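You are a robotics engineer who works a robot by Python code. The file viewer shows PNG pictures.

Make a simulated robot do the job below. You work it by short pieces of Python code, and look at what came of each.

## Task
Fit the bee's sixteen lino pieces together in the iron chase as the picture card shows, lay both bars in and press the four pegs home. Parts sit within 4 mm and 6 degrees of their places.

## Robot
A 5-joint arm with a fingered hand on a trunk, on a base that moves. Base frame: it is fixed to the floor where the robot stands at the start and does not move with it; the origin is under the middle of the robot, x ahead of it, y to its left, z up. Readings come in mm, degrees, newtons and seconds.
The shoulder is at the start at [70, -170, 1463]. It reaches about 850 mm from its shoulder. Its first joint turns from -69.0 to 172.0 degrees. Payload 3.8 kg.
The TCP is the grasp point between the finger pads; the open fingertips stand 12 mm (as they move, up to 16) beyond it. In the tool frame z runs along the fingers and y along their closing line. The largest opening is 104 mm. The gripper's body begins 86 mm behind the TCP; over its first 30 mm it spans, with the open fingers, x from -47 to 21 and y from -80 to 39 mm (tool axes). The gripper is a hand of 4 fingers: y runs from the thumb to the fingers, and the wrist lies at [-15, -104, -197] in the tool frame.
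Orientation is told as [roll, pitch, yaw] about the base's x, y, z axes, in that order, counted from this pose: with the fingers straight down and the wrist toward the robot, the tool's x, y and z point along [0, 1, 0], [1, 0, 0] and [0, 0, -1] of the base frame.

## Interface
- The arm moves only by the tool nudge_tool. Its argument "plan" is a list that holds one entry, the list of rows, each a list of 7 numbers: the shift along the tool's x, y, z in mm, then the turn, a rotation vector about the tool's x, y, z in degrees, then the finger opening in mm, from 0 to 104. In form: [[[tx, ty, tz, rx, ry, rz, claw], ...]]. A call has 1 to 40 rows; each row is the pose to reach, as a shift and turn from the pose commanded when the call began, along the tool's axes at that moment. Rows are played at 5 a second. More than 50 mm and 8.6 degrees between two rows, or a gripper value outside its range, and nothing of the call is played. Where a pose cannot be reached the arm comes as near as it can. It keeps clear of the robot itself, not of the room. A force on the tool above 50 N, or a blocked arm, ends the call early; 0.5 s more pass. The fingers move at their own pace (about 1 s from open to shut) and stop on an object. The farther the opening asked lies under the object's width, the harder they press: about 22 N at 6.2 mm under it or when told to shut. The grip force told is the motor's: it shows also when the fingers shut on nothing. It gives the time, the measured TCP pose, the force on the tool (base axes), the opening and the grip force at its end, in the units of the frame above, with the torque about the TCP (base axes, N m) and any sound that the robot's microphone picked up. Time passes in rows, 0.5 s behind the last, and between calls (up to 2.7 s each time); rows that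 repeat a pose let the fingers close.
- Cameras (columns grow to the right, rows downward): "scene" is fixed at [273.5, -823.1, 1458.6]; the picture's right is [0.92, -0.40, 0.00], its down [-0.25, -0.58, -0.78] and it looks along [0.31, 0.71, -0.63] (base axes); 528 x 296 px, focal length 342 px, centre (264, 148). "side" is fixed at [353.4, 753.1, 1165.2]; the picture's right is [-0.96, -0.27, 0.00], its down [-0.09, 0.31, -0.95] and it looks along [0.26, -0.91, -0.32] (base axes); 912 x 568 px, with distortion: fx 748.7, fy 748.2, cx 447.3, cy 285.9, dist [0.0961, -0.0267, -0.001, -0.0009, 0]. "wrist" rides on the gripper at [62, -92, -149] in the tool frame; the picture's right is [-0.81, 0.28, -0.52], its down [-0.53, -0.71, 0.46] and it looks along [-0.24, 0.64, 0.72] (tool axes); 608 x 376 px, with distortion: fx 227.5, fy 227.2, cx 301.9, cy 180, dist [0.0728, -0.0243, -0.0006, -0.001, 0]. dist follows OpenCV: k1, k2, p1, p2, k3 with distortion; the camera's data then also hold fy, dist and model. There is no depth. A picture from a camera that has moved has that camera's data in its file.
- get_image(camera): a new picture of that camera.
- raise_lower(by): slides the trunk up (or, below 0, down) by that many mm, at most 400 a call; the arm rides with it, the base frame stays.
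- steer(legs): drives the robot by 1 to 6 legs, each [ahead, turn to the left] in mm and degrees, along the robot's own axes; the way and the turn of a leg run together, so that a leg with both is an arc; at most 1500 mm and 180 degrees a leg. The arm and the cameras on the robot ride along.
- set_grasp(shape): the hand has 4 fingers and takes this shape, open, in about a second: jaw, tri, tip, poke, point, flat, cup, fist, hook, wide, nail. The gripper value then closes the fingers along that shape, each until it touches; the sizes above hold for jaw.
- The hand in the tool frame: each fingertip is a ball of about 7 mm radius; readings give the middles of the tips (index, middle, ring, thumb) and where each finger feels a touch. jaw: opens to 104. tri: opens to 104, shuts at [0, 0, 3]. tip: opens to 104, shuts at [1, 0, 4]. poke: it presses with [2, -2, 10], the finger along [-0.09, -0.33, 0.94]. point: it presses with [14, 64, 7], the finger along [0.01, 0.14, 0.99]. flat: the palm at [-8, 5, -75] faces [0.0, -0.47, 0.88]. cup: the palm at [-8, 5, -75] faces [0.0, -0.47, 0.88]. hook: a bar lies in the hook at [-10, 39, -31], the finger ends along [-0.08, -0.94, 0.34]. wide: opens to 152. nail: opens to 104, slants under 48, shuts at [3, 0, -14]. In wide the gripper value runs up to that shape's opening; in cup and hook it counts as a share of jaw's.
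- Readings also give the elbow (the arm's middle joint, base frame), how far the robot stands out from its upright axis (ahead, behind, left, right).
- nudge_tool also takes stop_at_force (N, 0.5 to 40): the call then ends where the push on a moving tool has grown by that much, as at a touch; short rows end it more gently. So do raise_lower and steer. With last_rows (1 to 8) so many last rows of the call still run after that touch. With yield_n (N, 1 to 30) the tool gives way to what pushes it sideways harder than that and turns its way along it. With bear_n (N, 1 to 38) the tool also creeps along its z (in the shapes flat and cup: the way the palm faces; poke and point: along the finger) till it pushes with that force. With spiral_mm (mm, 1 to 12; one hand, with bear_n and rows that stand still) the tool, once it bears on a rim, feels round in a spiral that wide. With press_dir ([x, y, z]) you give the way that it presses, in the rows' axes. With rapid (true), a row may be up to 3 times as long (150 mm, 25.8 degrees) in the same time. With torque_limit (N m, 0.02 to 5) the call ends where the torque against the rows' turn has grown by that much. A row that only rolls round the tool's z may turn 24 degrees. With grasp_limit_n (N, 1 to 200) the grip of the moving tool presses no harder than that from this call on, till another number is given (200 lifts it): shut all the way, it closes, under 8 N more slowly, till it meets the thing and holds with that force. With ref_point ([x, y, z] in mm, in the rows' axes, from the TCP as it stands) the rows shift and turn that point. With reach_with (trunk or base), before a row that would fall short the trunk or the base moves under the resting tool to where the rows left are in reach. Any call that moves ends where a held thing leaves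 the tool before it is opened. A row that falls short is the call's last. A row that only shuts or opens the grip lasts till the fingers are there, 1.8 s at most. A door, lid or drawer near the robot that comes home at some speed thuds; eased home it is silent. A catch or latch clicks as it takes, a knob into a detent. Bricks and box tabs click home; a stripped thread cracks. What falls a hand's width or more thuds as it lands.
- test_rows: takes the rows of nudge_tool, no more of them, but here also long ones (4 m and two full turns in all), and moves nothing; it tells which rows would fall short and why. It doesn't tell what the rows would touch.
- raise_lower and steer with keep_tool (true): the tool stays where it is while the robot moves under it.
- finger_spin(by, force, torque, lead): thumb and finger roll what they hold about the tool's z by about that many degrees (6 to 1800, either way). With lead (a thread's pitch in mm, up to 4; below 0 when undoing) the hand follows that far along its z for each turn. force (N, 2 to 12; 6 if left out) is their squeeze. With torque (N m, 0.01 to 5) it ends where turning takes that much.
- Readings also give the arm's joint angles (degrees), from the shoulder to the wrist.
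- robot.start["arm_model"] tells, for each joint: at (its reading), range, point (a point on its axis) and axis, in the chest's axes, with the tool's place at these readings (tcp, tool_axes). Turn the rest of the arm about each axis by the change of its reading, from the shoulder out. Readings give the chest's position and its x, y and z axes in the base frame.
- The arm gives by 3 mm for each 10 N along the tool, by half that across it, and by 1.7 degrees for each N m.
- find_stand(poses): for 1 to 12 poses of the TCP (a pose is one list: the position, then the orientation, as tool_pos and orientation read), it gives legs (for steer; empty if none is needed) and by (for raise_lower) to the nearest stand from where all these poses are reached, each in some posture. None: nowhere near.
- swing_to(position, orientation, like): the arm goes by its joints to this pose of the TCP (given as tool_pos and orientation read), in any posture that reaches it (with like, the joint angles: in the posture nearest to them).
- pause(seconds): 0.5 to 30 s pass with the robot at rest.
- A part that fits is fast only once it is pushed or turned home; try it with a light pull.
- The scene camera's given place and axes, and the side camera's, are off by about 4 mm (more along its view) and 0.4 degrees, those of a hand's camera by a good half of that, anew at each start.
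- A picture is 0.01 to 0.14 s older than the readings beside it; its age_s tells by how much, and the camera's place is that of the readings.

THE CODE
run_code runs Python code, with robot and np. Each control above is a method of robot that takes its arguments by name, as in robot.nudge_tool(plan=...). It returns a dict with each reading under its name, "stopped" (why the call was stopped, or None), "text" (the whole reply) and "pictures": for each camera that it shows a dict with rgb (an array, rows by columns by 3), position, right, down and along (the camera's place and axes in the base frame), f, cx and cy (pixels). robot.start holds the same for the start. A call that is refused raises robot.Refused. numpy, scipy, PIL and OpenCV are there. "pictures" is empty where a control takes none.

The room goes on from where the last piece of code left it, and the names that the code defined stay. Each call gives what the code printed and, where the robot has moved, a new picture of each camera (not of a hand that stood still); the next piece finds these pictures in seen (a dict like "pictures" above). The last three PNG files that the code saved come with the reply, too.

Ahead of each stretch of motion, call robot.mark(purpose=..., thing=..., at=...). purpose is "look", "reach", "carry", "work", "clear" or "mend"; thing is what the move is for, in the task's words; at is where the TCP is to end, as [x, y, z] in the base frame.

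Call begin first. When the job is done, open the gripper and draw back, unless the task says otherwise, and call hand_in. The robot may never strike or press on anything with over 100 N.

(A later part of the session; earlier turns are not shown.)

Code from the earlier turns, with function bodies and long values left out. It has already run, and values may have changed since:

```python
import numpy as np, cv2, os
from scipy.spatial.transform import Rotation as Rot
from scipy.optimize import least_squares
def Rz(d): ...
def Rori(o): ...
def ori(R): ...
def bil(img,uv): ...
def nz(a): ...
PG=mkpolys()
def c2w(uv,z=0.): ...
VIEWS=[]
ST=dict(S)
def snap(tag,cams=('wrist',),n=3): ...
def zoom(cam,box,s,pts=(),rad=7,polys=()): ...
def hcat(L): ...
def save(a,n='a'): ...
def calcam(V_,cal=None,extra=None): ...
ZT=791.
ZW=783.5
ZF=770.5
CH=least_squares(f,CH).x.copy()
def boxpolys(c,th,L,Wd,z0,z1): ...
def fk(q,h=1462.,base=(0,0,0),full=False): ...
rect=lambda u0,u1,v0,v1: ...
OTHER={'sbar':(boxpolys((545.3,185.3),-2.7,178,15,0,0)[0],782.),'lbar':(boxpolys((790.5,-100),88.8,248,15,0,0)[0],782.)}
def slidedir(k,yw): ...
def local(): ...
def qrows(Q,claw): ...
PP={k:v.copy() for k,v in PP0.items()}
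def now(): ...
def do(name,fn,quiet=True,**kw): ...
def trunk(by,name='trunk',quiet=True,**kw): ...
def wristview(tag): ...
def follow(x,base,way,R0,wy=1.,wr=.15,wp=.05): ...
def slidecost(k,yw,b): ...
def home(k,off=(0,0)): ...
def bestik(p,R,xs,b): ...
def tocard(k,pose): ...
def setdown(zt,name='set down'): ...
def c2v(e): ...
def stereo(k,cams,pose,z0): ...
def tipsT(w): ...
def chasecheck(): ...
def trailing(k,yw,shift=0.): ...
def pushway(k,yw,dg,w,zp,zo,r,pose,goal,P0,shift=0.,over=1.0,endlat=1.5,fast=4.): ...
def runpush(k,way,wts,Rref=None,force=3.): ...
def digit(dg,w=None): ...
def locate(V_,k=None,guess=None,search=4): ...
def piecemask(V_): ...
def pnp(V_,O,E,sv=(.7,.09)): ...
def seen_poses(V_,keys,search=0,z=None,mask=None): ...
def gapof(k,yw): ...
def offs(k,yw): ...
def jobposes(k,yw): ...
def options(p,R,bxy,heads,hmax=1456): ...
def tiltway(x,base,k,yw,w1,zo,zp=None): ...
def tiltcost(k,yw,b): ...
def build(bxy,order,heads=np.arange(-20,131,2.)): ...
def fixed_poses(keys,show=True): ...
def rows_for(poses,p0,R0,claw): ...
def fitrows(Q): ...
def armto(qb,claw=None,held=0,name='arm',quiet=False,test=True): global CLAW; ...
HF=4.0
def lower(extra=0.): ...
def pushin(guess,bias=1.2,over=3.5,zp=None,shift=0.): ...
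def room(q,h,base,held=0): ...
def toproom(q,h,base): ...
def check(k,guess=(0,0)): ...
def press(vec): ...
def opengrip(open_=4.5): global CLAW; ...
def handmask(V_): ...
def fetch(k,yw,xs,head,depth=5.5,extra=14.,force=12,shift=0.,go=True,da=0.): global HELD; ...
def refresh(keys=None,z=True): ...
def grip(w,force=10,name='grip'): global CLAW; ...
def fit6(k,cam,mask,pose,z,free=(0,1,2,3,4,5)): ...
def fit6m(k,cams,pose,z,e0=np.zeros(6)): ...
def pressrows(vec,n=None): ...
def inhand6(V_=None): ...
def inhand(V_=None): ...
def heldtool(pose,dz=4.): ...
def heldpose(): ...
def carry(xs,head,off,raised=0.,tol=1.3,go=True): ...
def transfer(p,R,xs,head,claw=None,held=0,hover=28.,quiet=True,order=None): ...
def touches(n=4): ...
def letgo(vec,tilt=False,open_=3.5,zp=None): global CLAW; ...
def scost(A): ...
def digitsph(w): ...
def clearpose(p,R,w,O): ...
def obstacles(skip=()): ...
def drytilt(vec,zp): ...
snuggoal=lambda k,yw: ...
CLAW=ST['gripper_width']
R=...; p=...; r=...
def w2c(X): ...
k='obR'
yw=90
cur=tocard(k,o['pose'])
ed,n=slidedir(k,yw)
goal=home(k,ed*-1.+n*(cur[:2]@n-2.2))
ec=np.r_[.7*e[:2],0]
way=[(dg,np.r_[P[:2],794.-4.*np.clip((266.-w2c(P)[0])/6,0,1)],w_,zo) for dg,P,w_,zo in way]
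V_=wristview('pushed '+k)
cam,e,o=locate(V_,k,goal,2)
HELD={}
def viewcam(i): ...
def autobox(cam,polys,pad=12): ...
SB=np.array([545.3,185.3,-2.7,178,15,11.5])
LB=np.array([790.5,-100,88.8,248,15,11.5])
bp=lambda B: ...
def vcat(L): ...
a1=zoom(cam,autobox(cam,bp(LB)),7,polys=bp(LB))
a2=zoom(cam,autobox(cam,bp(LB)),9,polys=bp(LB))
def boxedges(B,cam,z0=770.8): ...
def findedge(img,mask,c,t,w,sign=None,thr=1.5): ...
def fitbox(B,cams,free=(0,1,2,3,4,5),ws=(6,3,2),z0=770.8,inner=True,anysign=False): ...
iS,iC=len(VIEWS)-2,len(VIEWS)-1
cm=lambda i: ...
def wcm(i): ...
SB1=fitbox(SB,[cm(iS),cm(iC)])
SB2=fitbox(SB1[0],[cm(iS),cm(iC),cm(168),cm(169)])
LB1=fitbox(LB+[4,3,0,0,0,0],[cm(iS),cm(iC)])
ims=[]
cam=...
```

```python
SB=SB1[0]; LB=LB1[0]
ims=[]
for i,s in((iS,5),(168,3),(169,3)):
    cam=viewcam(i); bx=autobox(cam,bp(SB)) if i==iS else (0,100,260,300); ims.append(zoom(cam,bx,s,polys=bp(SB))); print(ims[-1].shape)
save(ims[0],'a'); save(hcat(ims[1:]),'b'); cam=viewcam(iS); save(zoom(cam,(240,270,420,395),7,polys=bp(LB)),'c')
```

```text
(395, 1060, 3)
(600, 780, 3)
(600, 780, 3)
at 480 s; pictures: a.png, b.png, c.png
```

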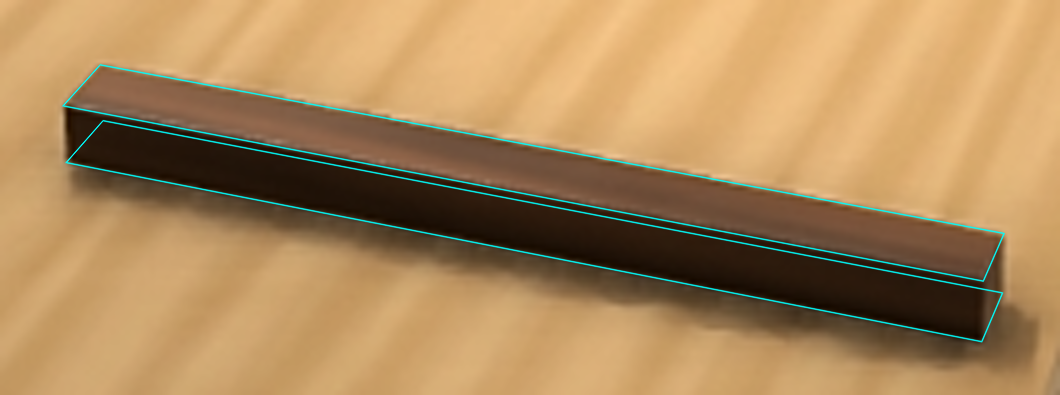

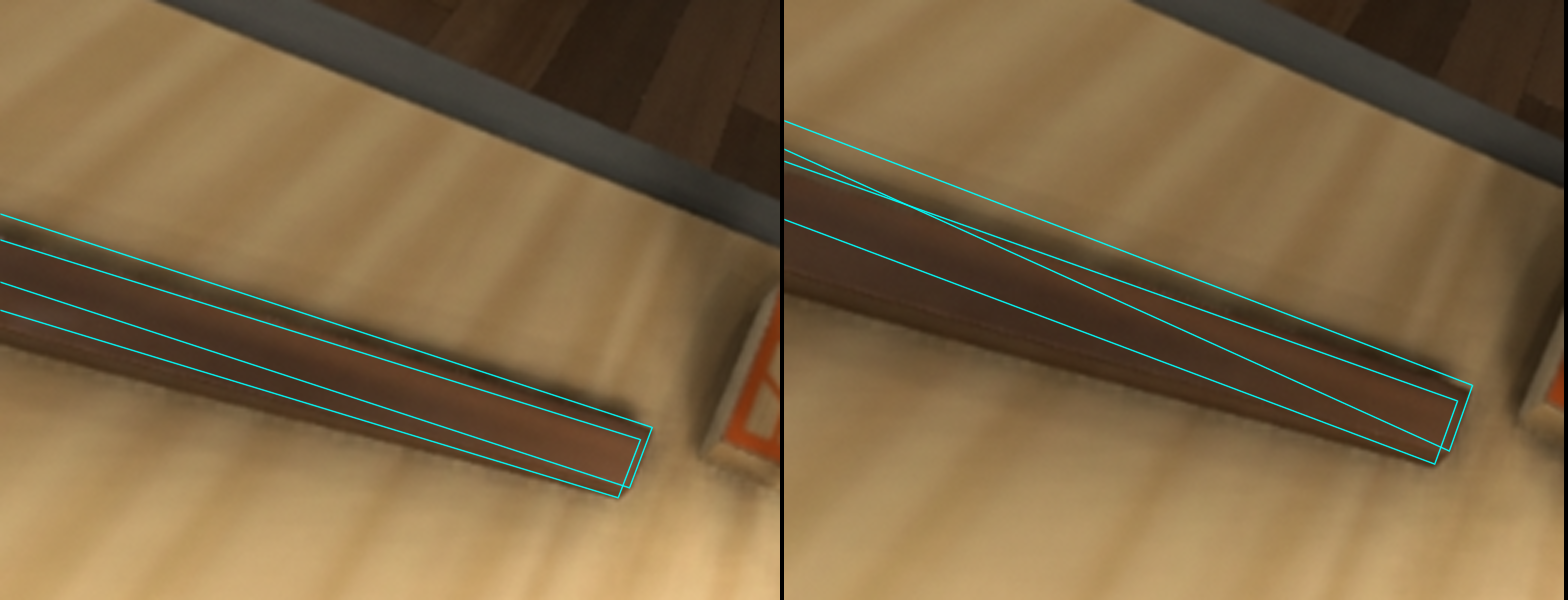

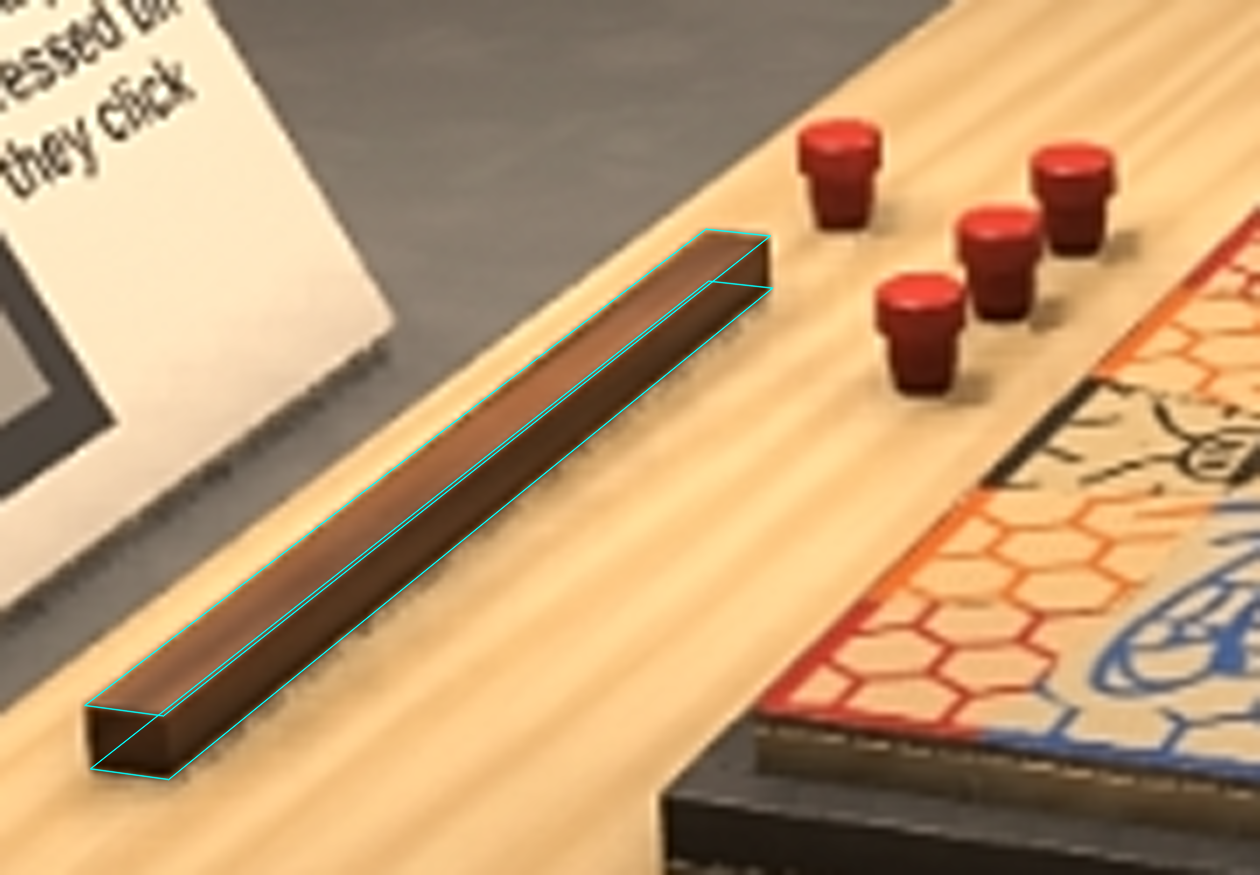

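```python
def pegsil(c,G,cam,z0=770.8):
    """silhouette points of a peg: G = head radius, head height, height, shank top radius, shank foot radius"""
    d=np.r_[c[:2],z0+G[2]/2]-cam.C; a=np.array([-d[1],d[0],0]); a/=np.linalg.norm(a); f=np.array([d[0],d[1],0]); f/=np.linalg.norm(f); C=np.r_[c[:2],z0]; Z=np.array([0,0,1.]); el=-d[2]/np.hypot(d[0],d[1]); out=[]
    for t in np.radians([-60,-35,-12,12,35,60]):
        out.append((C+Z*G[2]+G[0]*(np.cos(t)*f+np.sin(t)*a),-np.sin(t)*f+np.cos(t)*a,'top')); 
    for t in np.radians([-45,-15,15,45]): out.append((C+G[4]*(-np.cos(t)*f+np.sin(t)*a),np.sin(t)*f+np.cos(t)*a,'foot'))
    for sg in(-1,1):
        for s in(.3,.7): out.append((C+Z*(G[2]-s*G[1])+sg*G[0]*a,Z,'head'))
        hs=G[2]-G[1]; hv=max(hs-el*np.sqrt(max(G[0]**2-G[3]**2,0))-1.5,2)
        for z in np.linspace(1.2,hv,4): out.append((C+Z*z+sg*(G[4]+(G[3]-G[4])*z/hs)*a,Z,'shank'))
    return out
def pegpolys(c,G,z0=770.8):
    t=np.linspace(0,2*np.pi,24,endpoint=False); ring=lambda r,z:np.c_[c[0]+r*np.cos(t),c[1]+r*np.sin(t),np.full(24,z0+z)]
    return [ring(G[0],G[2]),ring(G[0],G[2]-G[1]),ring(G[4],0)]
def fitpegs(Cs,G,cams,ws=(4,2.5,2),freeG=(0,2,3,4),z0=770.8):
    Cs=np.array(Cs,float); G=np.array(G,float); freeG=list(freeG)
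    for w in ws:
        obs=[]
        for cam,mask in cams:
            img=cam.img.astype(np.float32)[...,1:2]
            for j,c in enumerate(Cs):
                cc=cam.proj(np.r_[c,z0+G[2]/2])
                for i,(X,T,kind) in enumerate(pegsil(c,G,cam,z0)):
                    Y=(X-cam.C)@cam.R.T
                    if Y[2]<20 or np.hypot(Y[0],Y[1])>1.6*Y[2]: continue
                    u=cam.proj(X); t=cam.proj(X+T*.3)-u; t/=np.linalg.norm(t); n=np.array([-t[1],t[0]]); r=findedge(img,mask,u,t,w,np.sign(n@(u-cc)),2.)
                    if r: obs.append((cam,j,i,r[0],r[1]))
        def res(x):
            G1=G.copy(); G1[freeG]=x[Cs.size:]; C1=x[:Cs.size].reshape(-1,2); ch={}
            for cam,j,i,uv,n in obs:
                if (id(cam),j) not in ch: ch[id(cam),j]=cam.proj(np.array([a[0] for a in pegsil(C1[j],G1,cam,z0)]))
            return np.r_[[(ch[id(cam),j][i]-uv)@n for cam,j,i,uv,n in obs],.02*(x-x0)]
        x0=np.r_[Cs.ravel(),G[freeG]]; r=least_squares(res,x0,loss='soft_l1',f_scale=.3); Cs=r.x[:Cs.size].reshape(-1,2); G[freeG]=r.x[Cs.size:]
    return Cs,G,len(obs),float(np.sqrt(np.mean(r.fun**2)))
PEG0=np.array([(729,-177),(728,-220),(727,-263),(783,-264)])+[4,5]
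PEG,PGG,n_,rms=fitpegs(PEG0,[9.7,7,22,8,6.5],[cm(iS),cm(iC)]); print(PEG,PGG,n_,rms)
pp=sum([pegpolys(c,PGG) for c in PEG],[])
cam=viewcam(iS); a1=zoom(cam,autobox(cam,pp,5),13,polys=pp); a0=zoom(cam,autobox(cam,pp,5),13); save(hcat([a0,a1]),'a')
cam=viewcam(iC); a2=zoom(cam,autobox(cam,pp,5),12,polys=pp); cam=wcm(163)[0]; a3=zoom(cam,(400,285,480,376),6,polys=pp[:6]); save(hcat([a2,a3]),'b')
```

```text
[[ 732.79 -174.71]
 [ 731.97 -217.67]
 [ 731.28 -260.47]
 [ 786.02 -261.55]] [ 8.99  7.   20.08  8.16  6.17] 174 0.222240325802102
at 480 s; pictures: a.png, b.png
```

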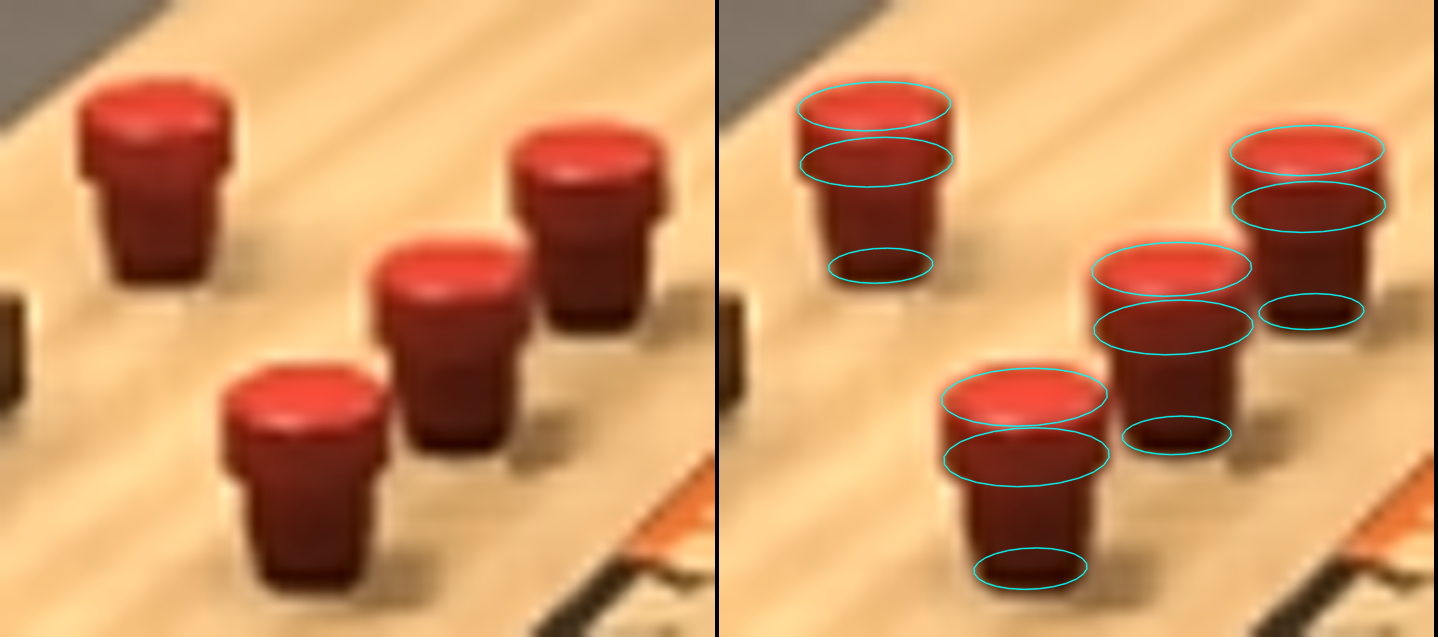

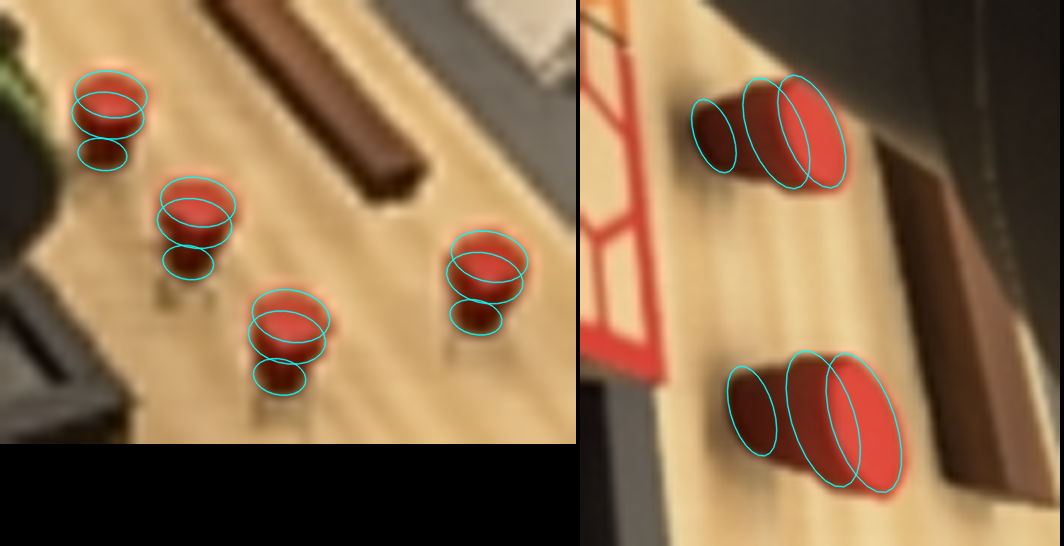

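```python
x,b=local(); print(x,b,PG['redR'])
def barplace(kind,yaw,s,raise_=21.,pitch=None):
    """tool pose for laying a bar; s = distance of the grip from the low end"""
    th=np.degrees(np.arcsin(raise_/s)) if pitch is None else pitch
    if kind=='S': p=c2w(np.array([257.5,s]),ZF+raise_+8.5+3.7); ax=c2v((0,-1))
    else: p=c2w(np.array([s,189.5]),ZF+raise_+8.5+3.7); ax=c2v((-1,0))
    return p,Rot.from_rotvec(np.cross([0,0,1],ax)*th,degrees=True).as_matrix()@Rori([0,0,yaw+CH[2]])
def show(name,p,R,bxy,heads=range(0,125,10)):
    o=options(p,R,bxy,heads); print(name,p.round(),ori(R).round(),len(o)); 
    for r_ in o[::max(1,len(o)//5)]: print('    ',r_.round(1))
for bxy in (b[:2],):
    ax=Rz(SB[2])[:,0]
    for sg,yaw in((-1,90),(1,90),(-1,-90)): show('pick S %d'%sg,np.r_[SB[:2],783]+ax*sg*44,Rori([0,0,yaw+SB[2]]),bxy)
    for yaw in(90,-90): show('place S',*barplace('S',yaw,133),bxy)
for bxy in (b[:2],b[:2]-[30,0],b[:2]-[60,0]):
    ax=Rz(LB[2])[:,0]; print(bxy)
    show('pick L',np.r_[LB[:2],783]-ax*62,Rori([0,0,LB[2]-90]),bxy); show('place L',*barplace('L',0,186),bxy)
```

```text
[ -47.4    37.2    48.7    53.2    36.3  1426.02] [  74.43 -166.63   80.42] [[204.    0. ]
 [250.    0. ]
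 [250.   40. ]
 [196.5  43.7]]
pick S -1 [503. 192. 783.] [ 0.  0. 87.] 5
     [ -43.6  135.3  120.3  -15.4  122.1 1065.6   70.     0.2]
     [ -51.4  112.6  117.   -22.2  106.7 1154.2   80.     0.2]
     [ -53.    89.8  110.1  -21.7   91.9 1225.1   90.     0.3]
     [ -50.6   67.9   97.7  -15.8   77.8 1302.3  100.     0.3]
     [ -43.1   48.6   75.5   -3.4   65.6 1394.8  110.     0.3]
pick S 1 [591. 188. 783.] [ 0.  0. 87.] 6
     [ -46.4  126.7  104.    -1.   113.3 1082.8   70.     0.2]
     [ -51.9  107.    99.9   -5.2  101.  1169.6   80.     0.2]
     [ -53.    88.1   92.2   -3.8   90.1 1238.2   90.     0.2]
     [ -51.    70.7   80.4    1.7   80.6 1303.2  100.     0.2]
     [ -45.8   55.7   62.3   11.5   72.9 1367.1  110.     0.2]
     [ -37.2   44.5   35.7   26.8   68.1 1416.9  120.     0.2]
pick S -1 [503. 192. 783.] [  0.   0. -93.] 1
     [  36.9   15.6   28.4 -101.4  159.1 1361.8   80.     0.4]
place S [ 543. -226.  808.] [ 9.  0. 89.] 3
     [ -51.7  119.6  111.1   20.8   76.1 1158.1   30.     0.2]
     [ -60.1  103.9  104.8   18.8   66.8 1234.6   40.     0.2]
     [ -60.4   40.2   53.4   46.8   46.1 1409.3   90.     0.2]
place S [ 543. -226.  808.] [ -9.  -0. -91.] 0
[  74.43 -166.63]
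pick L [ 793. -156.  783.] [ 0.  0. -1.] 3
     [  28.4   18.1   73.6  -69.3   27.  1215.7   30.     0.8]
     [  25.1   23.3   41.2  -37.    36.6 1373.9   40.     1. ]
     [ -60.1   43.8   35.7    0.1  145.  1339.5  110.     0.5]
place L [ 488. -154.  808.] [-6. -0. -1.] 0
[  44.43 -166.63]
pick L [ 793. -156.  783.] [ 0.  0. -1.] 1
     [  34.1   18.1   62.3  -63.5   25.3 1222.1   30.     0.8]
place L [ 488. -154.  808.] [-6. -0. -1.] 1
     [ -58.4   61.7  134.6  -87.4  120.  1260.5   70.     0.5]
[  14.43 -166.63]
pick L [ 793. -156.  783.] [ 0.  0. -1.] 1
     [  41.1   18.2   51.   -58.9   23.1 1214.8   30.     0.9]
place L [ 488. -154.  808.] [-6. -0. -1.] 3
     [ -21.9   40.2  136.5 -100.9   69.  1206.9   50.     0.5]
     [ -38.9   49.7  129.2  -87.6   92.2 1266.2   60.     0.3]
     [ -53.9   57.7  124.9  -80.   114.4 1294.6   70.     0.4]
at 480 s; pictures: none, as the robot has not moved
```

```python
x,b=local(); O=obstacles(); R0=Rori([0,0,89.]); print(w2c(digit('T')),digit('T'),x)
pts=[(262,135,795),(263,115,796),(263,90,796),(263,65,796),(263,42,796),(262.5,26,794.5),(261.5,21,792),(259.5,21,791.5),(257.5,21,791.5),(255.5,21,791.5),(253,21,791.5)]
for wr,wy in((.15,.4),(.3,.2)):
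    way=[('T',c2w(np.array(a[:2],float),a[2]),CLAW,ZT+HF+13) for a in pts]
    Q,err,rv=follow(x,b,way,R0,wy,wr,.05); print(err)
    for q,r_ in zip(Q,rv): print(q.round(),r_.round(),clearpose(*fk(q,x[5],b),CLAW,O),round(room(q,x[5],b)),round(toproom(q,x[5],b)))
```

```text
[259.31 144.54] [ 531.86 -227.92  792.66] [ -47.4    37.2    48.7    53.2    36.3  1426.02]
0.24750798108652816
[-49.  39.  52.  49.  33.] [-13.   1.  -0.] [(4.9, 'grR'), (5.9, 'g4')] -15 273
[-48.  40.  50.  49.  33.] [-12.  -1.   0.] [(4.8, 'wingR'), (7.2, 'obR')] -14 259
[-45.  41.  44.  51.  33.] [-12.  -4.   0.] [(4.8, 'wingR'), (6.7, 'boR')] -14 243
[-42.  41.  38.  54.  31.] [-12.  -7.   1.] [(4.9, 'wingR'), (6.8, 'boR')] -14 229
[-37.  41.  31.  57.  29.] [-13. -10.   1.] [(5.0, 'wingR'), (3.8, 'redR')] -14 215
[-31.  40.  20.  62.  25.] [-14. -14.   2.] [(5.2, 'otR'), (2.9, 'redR')] -15 209
[-24.  38.   7.  69.  23.] [-16. -17.   5.] [(5.3, 'otR'), (1.9, 'redR')] -18 212
[-23.  38.   6.  70.  23.] [-16. -17.   5.] [(5.2, 'otR'), (-0.1, 'redR')] -18 213
[-23.  38.   7.  69.  23.] [-17. -17.   5.] [(5.3, 'otR'), (-2.1, 'redR')] -18 212
[-23.  38.   8.  69.  23.] [-17. -17.   4.] [(5.3, 'otR'), (-4.1, 'redR')] -18 212
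[-24.  38.   9.  68.  23.] [-17. -17.   4.] [(5.4, 'otR'), (-6.6, 'redR')] -18 211
0.12150191402122346
[-49.  39.  52.  49.  32.] [-13.   0.  -1.] [(4.9, 'grR'), (5.9, 'g4')] -15 274
[-48.  40.  49.  49.  34.] [-12.  -1.   1.] [(4.8, 'wingR'), (7.2, 'obR')] -14 258
[-45.  41.  44.  51.  36.] [-12.  -2.   3.] [(4.8, 'wingR'), (6.7, 'boR')] -14 241
[-41.  41.  37.  53.  37.] [-12.  -4.   5.] [(4.8, 'wingR'), (6.8, 'boR')] -14 225
[-37.  41.  31.  55.  38.] [-12.  -6.   8.] [(4.8, 'otR'), (3.8, 'redR')] -14 208
[-32.  41.  22.  58.  37.] [-13.  -8.  11.] [(4.9, 'otR'), (2.9, 'redR')] -15 199
[-26.  39.  11.  64.  37.] [-15.  -9.  14.] [(5.0, 'otR'), (1.9, 'redR')] -18 203
[-25.  39.  10.  64.  37.] [-15.  -9.  14.] [(5.0, 'otR'), (-0.1, 'redR')] -18 203
[-25.  39.  11.  64.  37.] [-15.  -9.  14.] [(5.0, 'otR'), (-2.1, 'redR')] -18 204
[-26.  39.  12.  63.  37.] [-15.  -9.  14.] [(5.0, 'otR'), (-4.1, 'redR')] -18 204
[-26.  39.  13.  63.  37.] [-15.  -9.  14.] [(5.1, 'otR'), (-6.6, 'redR')] -18 204
at 480 s; pictures: none, as the robot has not moved
```

```python
for dh in(0,-10,-20,-30):
  for yaw in(89,100,110):
    x1=np.r_[x[:5],x[5]+dh]; R0=Rori([0,0,yaw])
    way=[('T',c2w(np.array(a[:2],float),a[2]),CLAW,ZT+HF+13) for a in pts]
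    Q,err,rv=follow(x1,b,way,R0,.3,.2,.05); print(dh,yaw,round(err,2),Q[6].round(),rv[6].round(),Q[-1].round(),rv[-1].round())
```

```text
0 89 0.17 [-25.  38.  10.  67.  27.] [-16. -15.   7.] [-25.  39.  12.  66.  27.] [-16. -14.   7.]
0 100 0.35 [-24.  38.   8.  69.  22.] [-14. -19.  15.] [-25.  38.  10.  68.  22.] [-15. -19.  14.]
0 110 0.52 [-24.  38.   8.  69.  20.] [-12. -22.  22.] [-24.  38.   9.  69.  19.] [-13. -22.  21.]
-10 89 0.07 [-30.  40.  16.  66.  29.] [-16. -12.   5.] [-30.  40.  18.  65.  30.] [-16. -12.   5.]
-10 100 0.17 [-28.  39.  14.  69.  22.] [-15. -19.  11.] [-29.  39.  16.  68.  22.] [-16. -18.  10.]
-10 110 0.32 [-28.  39.  12.  71.  18.] [-14. -22.  18.] [-28.  39.  14.  70.  17.] [-14. -23.  17.]
-20 89 0.04 [-33.  42.  22.  65.  32.] [-16. -10.   4.] [-33.  42.  23.  64.  32.] [-16. -10.   3.]
-20 100 0.1 [-32.  41.  20.  68.  23.] [-16. -17.   8.] [-32.  41.  21.  67.  23.] [-16. -17.   8.]
-20 110 0.2 [-31.  40.  17.  71.  18.] [-15. -22.  15.] [-31.  40.  19.  70.  17.] [-15. -22.  14.]
-30 89 0.02 [-36.  43.  25.  64.  35.] [-16.  -8.   3.] [-36.  44.  27.  63.  35.] [-16.  -8.   2.]
-30 100 0.06 [-36.  43.  24.  67.  25.] [-16. -15.   6.] [-36.  43.  26.  66.  25.] [-16. -15.   6.]
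-30 110 0.14 [-35.  42.  22.  70.  18.] [-15. -21.  12.] [-35.  42.  23.  70.  18.] [-16. -21.  12.]
at 480 s; pictures: none, as the robot has not moved
```

```python
R0=Rori([0,0,89.]); H=40.
pts1=[(261.5,141,795.5),(263,130,801),(263,108,811),(263,82,820),(263,56,827),(262.7,35,830.5),(262.5,24,831.5),(262.5,21,831.5)]
way=[('T',c2w(np.array(a[:2],float),a[2]),CLAW,a[2]+18) for a in pts1]
Q,err,rv=follow(x,b,way,R0,.3,.2,.05); print(err)
for q,r_ in zip(Q,rv): print(q.round(),r_.round(),clearpose(*fk(q,x[5],b),CLAW,O),round(toproom(q,x[5],b)))
rows=qrows(Q,CLAW); t=robot.test_rows(plan=[rows])['text']; print(t); assert t.startswith('every row') and err<.5
robot.mark(purpose='reach',thing='the top right red piece, to close its gap',at=(fk(Q[-1],x[5],b)[0]-[0,0,H]).round().tolist())
do('arm',robot.nudge_tool,False,plan=[rows]); assert not ST['stopped']
V_=wristview('over redR'); cam,e,o=locate(V_,'redR',PP['redR'],2); print(e.round(1),o and (tocard('redR',o['pose']),o['ncc'])); print(w2c(digit('T')+np.r_[e[:2],0]),digit('T'))
```

```text
0.015107516554110134
[-48.  38.  49.  54.  32.] [-16.   1.  -0.] [(8.8, 'grR'), (5.7, 'obR')] 277
[-48.  39.  48.  55.  33.] [-16.   1.  -1.] [(14.3, 'grR'), (7.8, 'obR')] 265
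[-47.  41.  45.  58.  36.] [-16.   1.  -1.] [(24.3, 'wingR'), (12.5, 'boR')] 243
[-46.  43.  41.  60.  37.] [-16.   0.  -0.] [(33.3, 'wingR'), (19.7, 'boR')] 221
[-43.  44.  36.  62.  38.] [-15.  -1.   0.] [(40.3, 'wingR'), (25.8, 'boR')] 202
[-41.  45.  31.  63.  38.] [-16.  -4.   1.] [(43.8, 'otR'), (27.6, 'redR')] 190
[-39.  45.  28.  64.  37.] [-16.  -5.   2.] [(44.8, 'otR'), (28.4, 'redR')] 185
[-38.  45.  27.  65.  37.] [-16.  -6.   2.] [(44.8, 'otR'), (28.4, 'redR')] 184
every row is in reach
fingertips at the last pose, as now bent (base frame): [[648.0, -166.0, 849.0], [665.0, -166.0, 851.0], [674.0, -223.0, 897.0], [655.0, -233.0, 832.0]]
arm t 482.1 p [ 655.1 -201.2  844.1] o [ -5.8 -16.1  88. ] F [-1.5, -0.4, 1.2] w 54.7 0.0 res [-0.3 -0.6  0.4]  
[-0.   0.6  1.5  0.   0.1 -0. ] (array([ 1.96, -1.02, -0.11]), 0.9639490895312219)
[262.59  22.24] [ 654.12 -234.11  831.2 ]
at 482 s; pictures: scene, wrist, side
```

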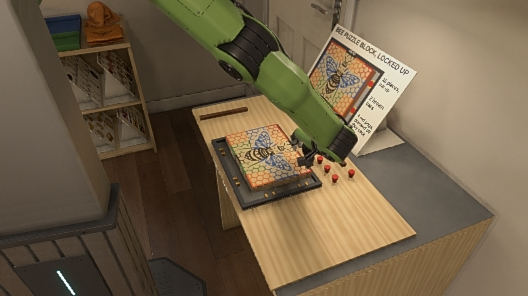

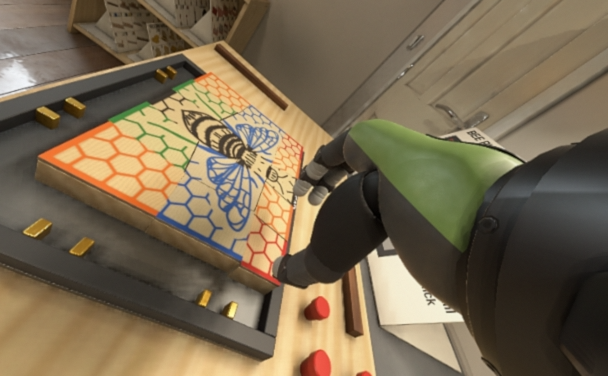

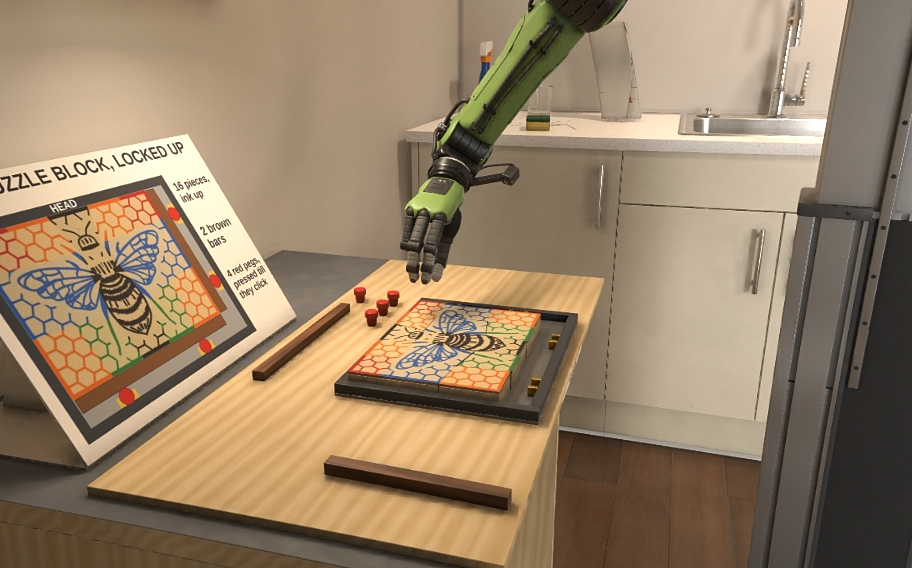

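```python
robot.mark(purpose='work',thing='push the top row of pieces together',at=(now()[0]+[0,9,-41]).round().tolist())
trunk(790.5-digit('T')[2],'down',False,stop_at_force=3); assert not ST['stopped']
P0=digit('T'); u0,v0=w2c(P0); R0=now()[1]
way=[('T',c2w(np.array([u,v0]),P0[2]),CLAW,ZT+HF+13) for u in (260,258,256.8,255.8,254.8,253.8,253,252.2,252.2,252.2,255.5,259)]
runpush('redR',way,(.4,.15,.05),R0,3.)
refresh(['redL','otL','head','otR','redR','boR','wingR','obR','grR'])
```

```text
down t 485.1 p [ 656.4 -200.1  804.6] o [ -5.7 -16.2  88.1] F [0.4, -1.2, -0.2] w 54.7 0.0 res [ 0.3  0.5 -0.2]  
push t 488.2 p [ 655.6 -197.4  803.6] o [ -5.6 -16.4  87.9] F [0.2, 0.2, 0.5] w 53.8 0.1 res [ 0.3 -0.2  0.1]  
   rows 8 turns [1. 0. 0.]
redL [-1.0, -0.9, -0.0]; otL [-1.3, -0.8, 0.2]; head [-1.7, -1.1, -0.2]; otR [0.8, -1.2, -0.0]?; redR [1.9, -1.0, -0.0]?; boR [-1.5, -1.0, -0.1]; wingR [-2.1, -0.4, -0.1]; obR [-2.3, -1.3, 0.2]; grR [-2.2, 0.3, 0.0];
at 488 s; pictures: scene, wrist, side
```

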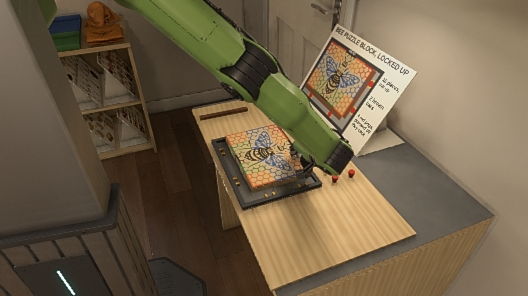

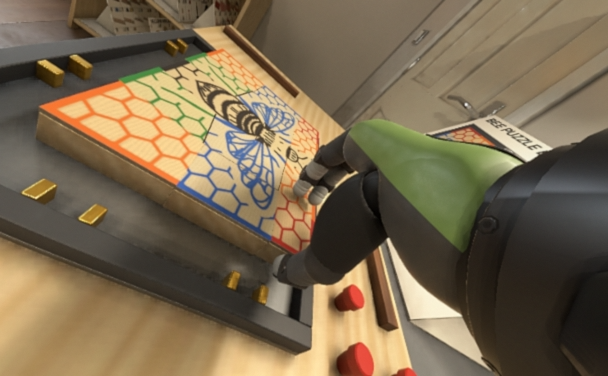

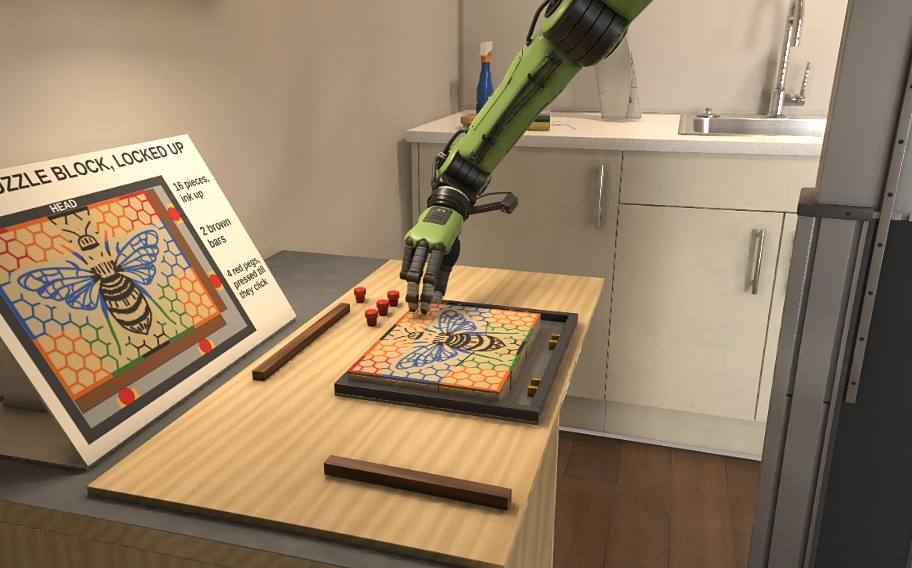

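```python
V_=wristview('pushed redR'); PP['otR']=home('otR',(-1.8,-1.1)); PP['redR']=home('redR',(-2,-1)); cam,e,o=locate(V_,'redR',PP['redR'],2); print(e.round(1),tocard('redR',o['pose']),o['ncc']); PP['redR']=o['pose']
def sub(P,n=8): 
    P=np.asarray(P); return np.vstack([P[i]+(P[(i+1)%len(P)]-P[i])*s for i in range(len(P)) for s in np.arange(n)/n])
GP=[rect(271,282,26,32),rect(271,282,48,54),rect(271,282,126,132),rect(271,282,148,154),rect(42,48,201,212),rect(64,70,201,212),rect(180,186,201,212),rect(202,208,201,212)]
gp=[c2w(g,ZW) for g in GP]
save(hcat([zoom(cam,(10,160,130,250),6),zoom(cam,(10,160,130,250),6,polys=gp[2:4])]),'a')
save(hcat([zoom(cam,(200,255,290,325),8),zoom(cam,(200,255,290,325),8,polys=gp[:2])]),'b')
save(hcat([zoom(cam,(20,40,110,105),8),zoom(cam,(20,40,110,105),8,polys=gp[6:])]),'c')
```

```text
[-0.2  0.5  0.9  0.   0.   0.1] [-2.28 -0.8   0.06] 0.9636217927519944
at 488 s; pictures: a.png, b.png, c.png
```

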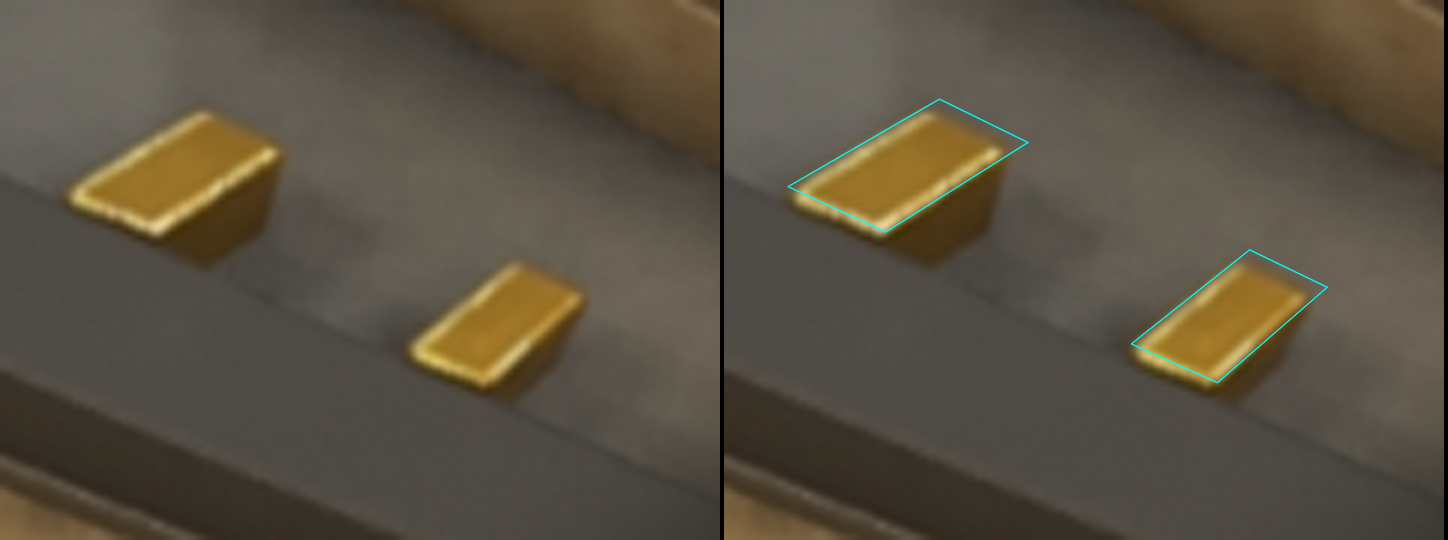

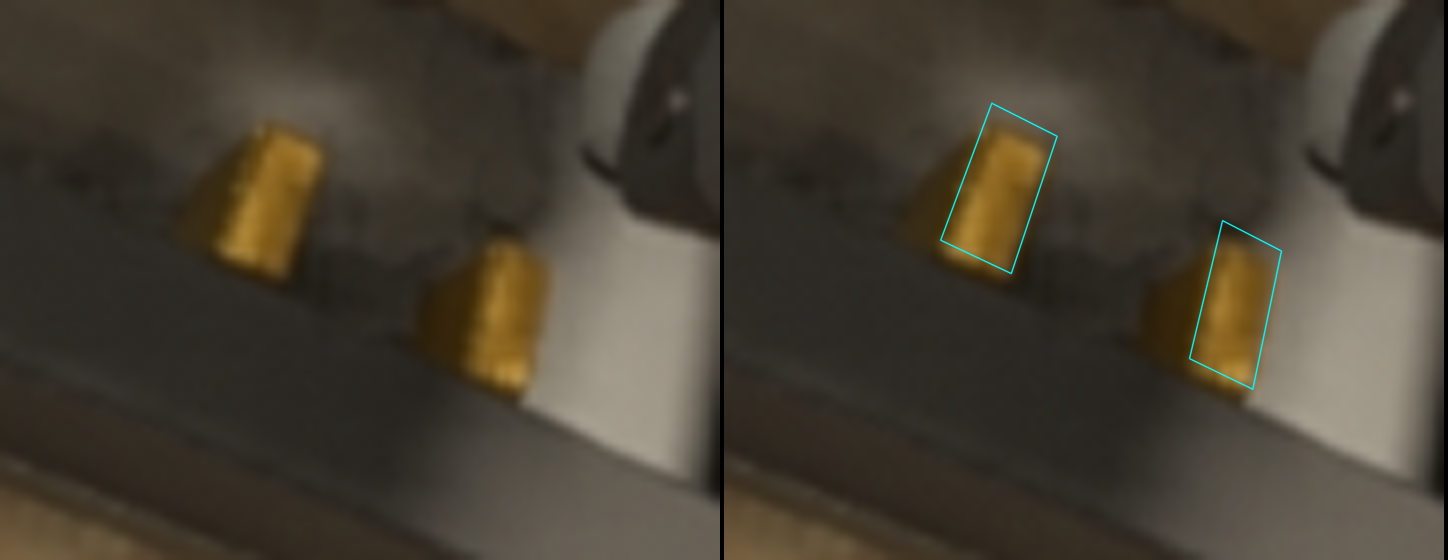

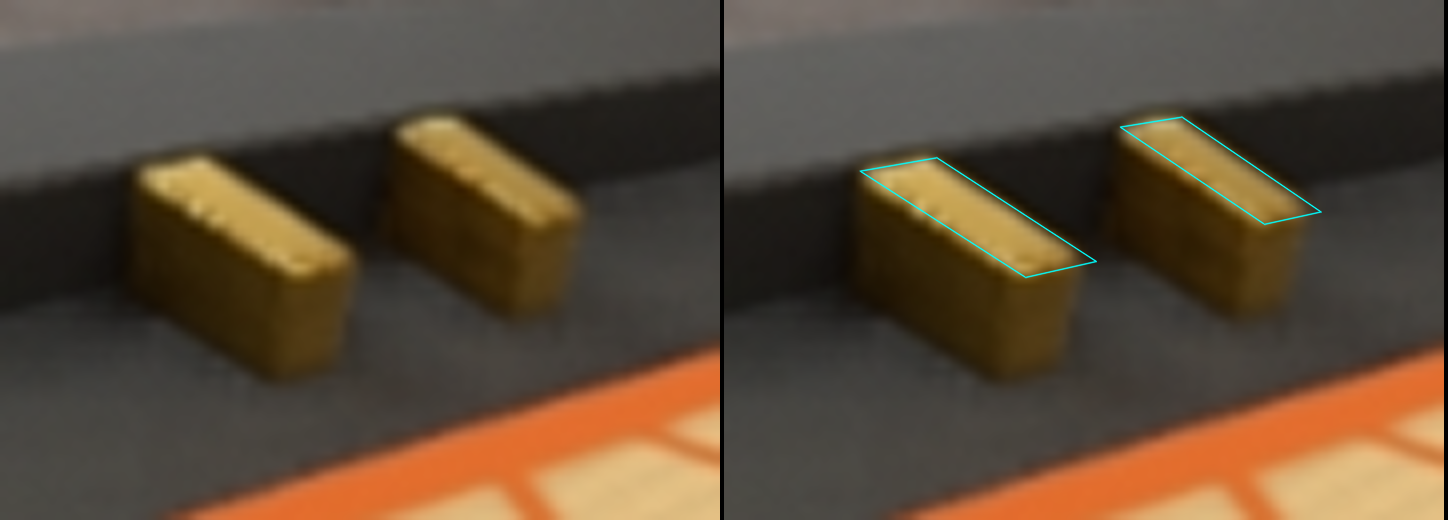

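```python
SBd=np.array([177.5,15.8,12.]); LBd=np.array([248.5,15.8,12.])
OTHER['sbar']=(bp(SB)[1],782.8); OTHER['lbar']=(bp(LB)[1],782.8)
for i in range(4): OTHER['peg%d'%i]=(pegpolys(PEG[i],[9.4,8,20.5,8,6.3])[0][::3],791.3)
x,b=local(); ax=Rz(SB[2])[:,0]; pg=np.r_[SB[:2],783.]-ax*42; Rg=Rori([0,0,90+SB[2]])
pl,Rl=barplace('S',90,131)
print(options(pg,Rg,b[:2],[80,85,90]).round(1)); print(options(pl,Rl,b[:2],[80,85,88,90]).round(1))
xs=options(pg,Rg,b[:2],[88])[0]
robot.mark(purpose='reach',thing='the short bar',at=pg.round().tolist())
transfer(pg,Rg,xs,88.,claw=32.)
V_=wristview('hover sbar'); cam,e,_=locate(V_); print(e.round(2)); p,R=now(); print(Rg.T@(p-pg),ori(R))
r=fitbox(SB,[(calcam(V_),handmask(V_))],free=(0,1,2),ws=(3,2)); print(r,SB)
save(zoom(calcam(V_),(140,100,380,320),4,polys=[sub(P) for P in bp(SB)]),'a')
```

```text
[[ -51.4  112.2  116.7  -21.8  106.3 1155.4   80.     0.2]
 [ -52.7  100.9  113.8  -22.3   98.9 1191.    85.     0.3]
 [ -53.    89.5  109.7  -21.3   91.6 1226.4   90.     0.3]]
[[ -61.5   42.5   56.5   45.2   46.7 1402.9   88.     0.2]
 [ -60.5   40.5   53.    47.4   46.4 1407.7   90.     0.2]]
Traceback (most recent call last):
  File "code121", line 8, in <module>
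    xs=options(pg,Rg,b[:2],[88])[0]
       ~~~~~~~~~~~~~~~~~~~~~~~~~^^^
IndexError: index 0 is out of bounds for axis 0 with size 0
at 488 s; pictures: none, as the robot has not moved
```

```python
xs=options(pg,Rg,b[:2],[90])[0]; XPL=options(pl,Rl,b[:2],[90])[0]
robot.mark(purpose='reach',thing='the short bar',at=pg.round().tolist())
transfer(pg,Rg,xs,90.,claw=32.)
V_=wristview('hover sbar'); cam,e,_=locate(V_); print(e.round(2)); p,R=now(); print(Rg.T@(p-pg),ori(R))
r=fitbox(SB,[(calcam(V_),handmask(V_))],free=(0,1,2),ws=(3,2)); print(r,SB)
save(zoom(calcam(V_),(140,100,380,320),4,polys=[sub(P) for P in bp(SB)]),'a')
```

```text
arm t 493.7 {'room': 25, 'tilt': 17, 'length': 360, 'rows': 12} 12 dq 0.5
[0. 0. 0. 0. 0. 0.]
[ -0.61   0.23 -27.64] [-0.11  0.1  87.83]
(array([546.65, 189.51,  -2.5 , 176.5 ,  14.95,  12.08]), 42, 0.24259236198641632) [546.68 189.94  -2.54 176.5   14.95  12.08]
at 496 s; pictures: scene, wrist, side, a.png
```

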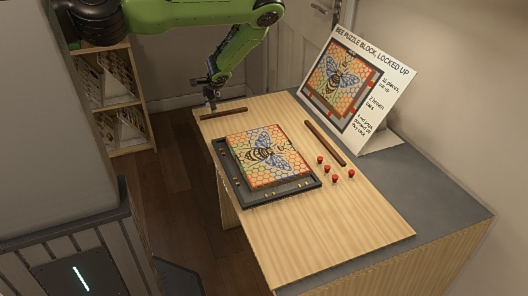

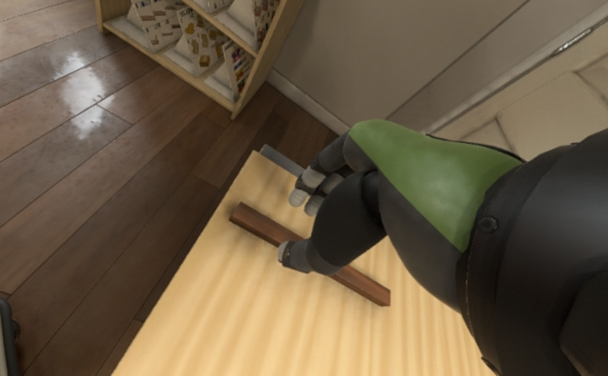

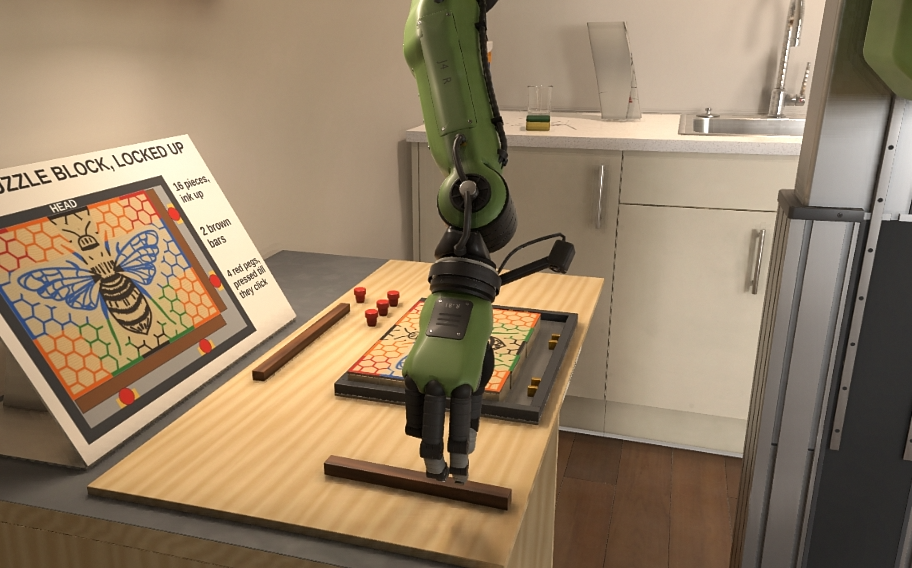

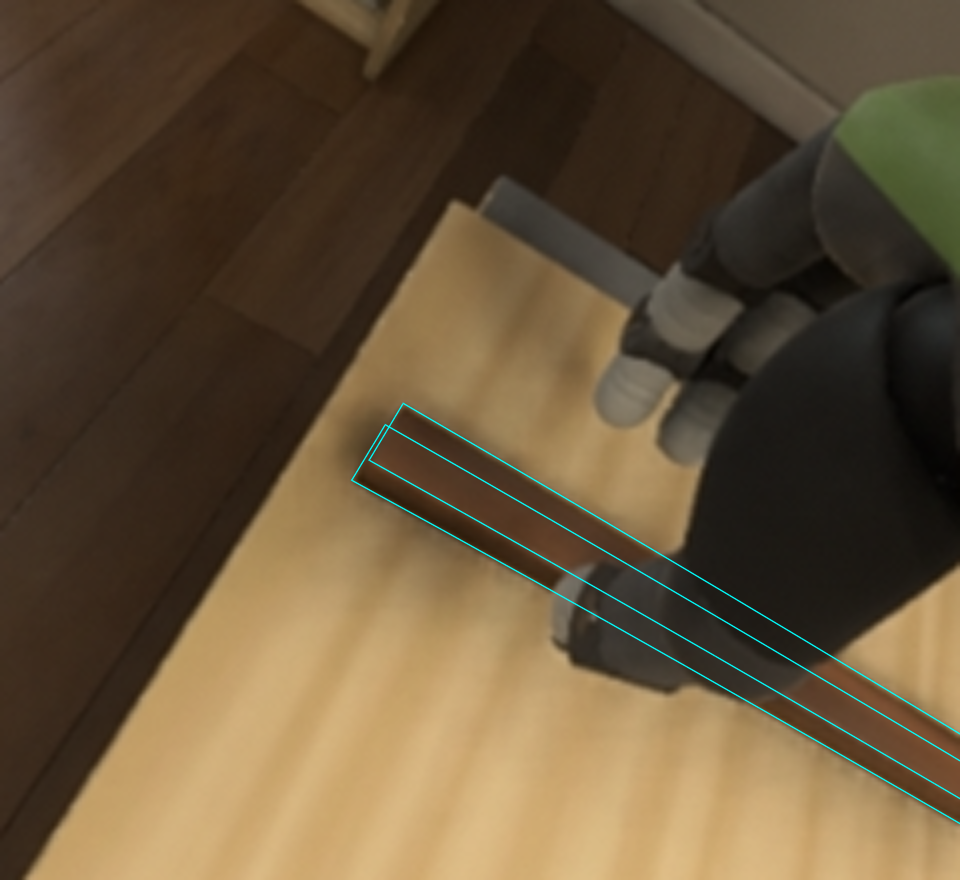

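```python
trunk(782.6-now()[0][2],'onto',False,stop_at_force=2.5)
print(ST.get('touch'),ST['fingertips'])
grip(16,14); print(ST.get('touch'),ST['fingertips'])
sn=snap('held sbar',('side','scene'),4); V_=wristview('held sbar')
cams=[cm(len(VIEWS)-i) for i in(3,2,1)]
r=fitbox(SB,cams,free=(0,1,2),ws=(4,2.5,2)); print(r)
save(hcat([zoom(cams[2][0],(210,150,410,310),4,polys=[sub(P) for P in bp(r[0])]),zoom(cams[0][0],(400,420,520,520),6)]),'a')
```

```text
onto t 498.2 p [505.3 191.8 782.8] o [-0.1  0.1 87.8] F [-0.2, 0.7, 0.4] w 29.0 0.1 res [-0.2 -0.4 -0.1]  
None [[8.6, 22.8, 5.3], [-8.0, 22.5, 4.0], [-25.3, -7.0, -56.9], [0.1, -24.5, 2.4]]
grip t 499.7 p [505.4 191.7 782.8] o [-0.1  0.1 87.7] F [0.1, -0.1, -0.3] w 6.6 14.0 res [-0.1 -0.5  0. ]  
[[9.6, 4.6, 4.8], [-8.4, 7.1, 3.8], None, [-0.1, -9.4, 2.7]] [[10.0, 9.8, 5.3], [-8.2, 11.9, 3.8], [-25.9, -7.0, -59.9], [0.4, -13.3, 3.7]]
(array([546.84, 191.28,   2.05, 176.5 ,  14.95,  12.08]), 127, 0.4227048953505025)
at 500 s; pictures: scene, wrist, side, a.png
```

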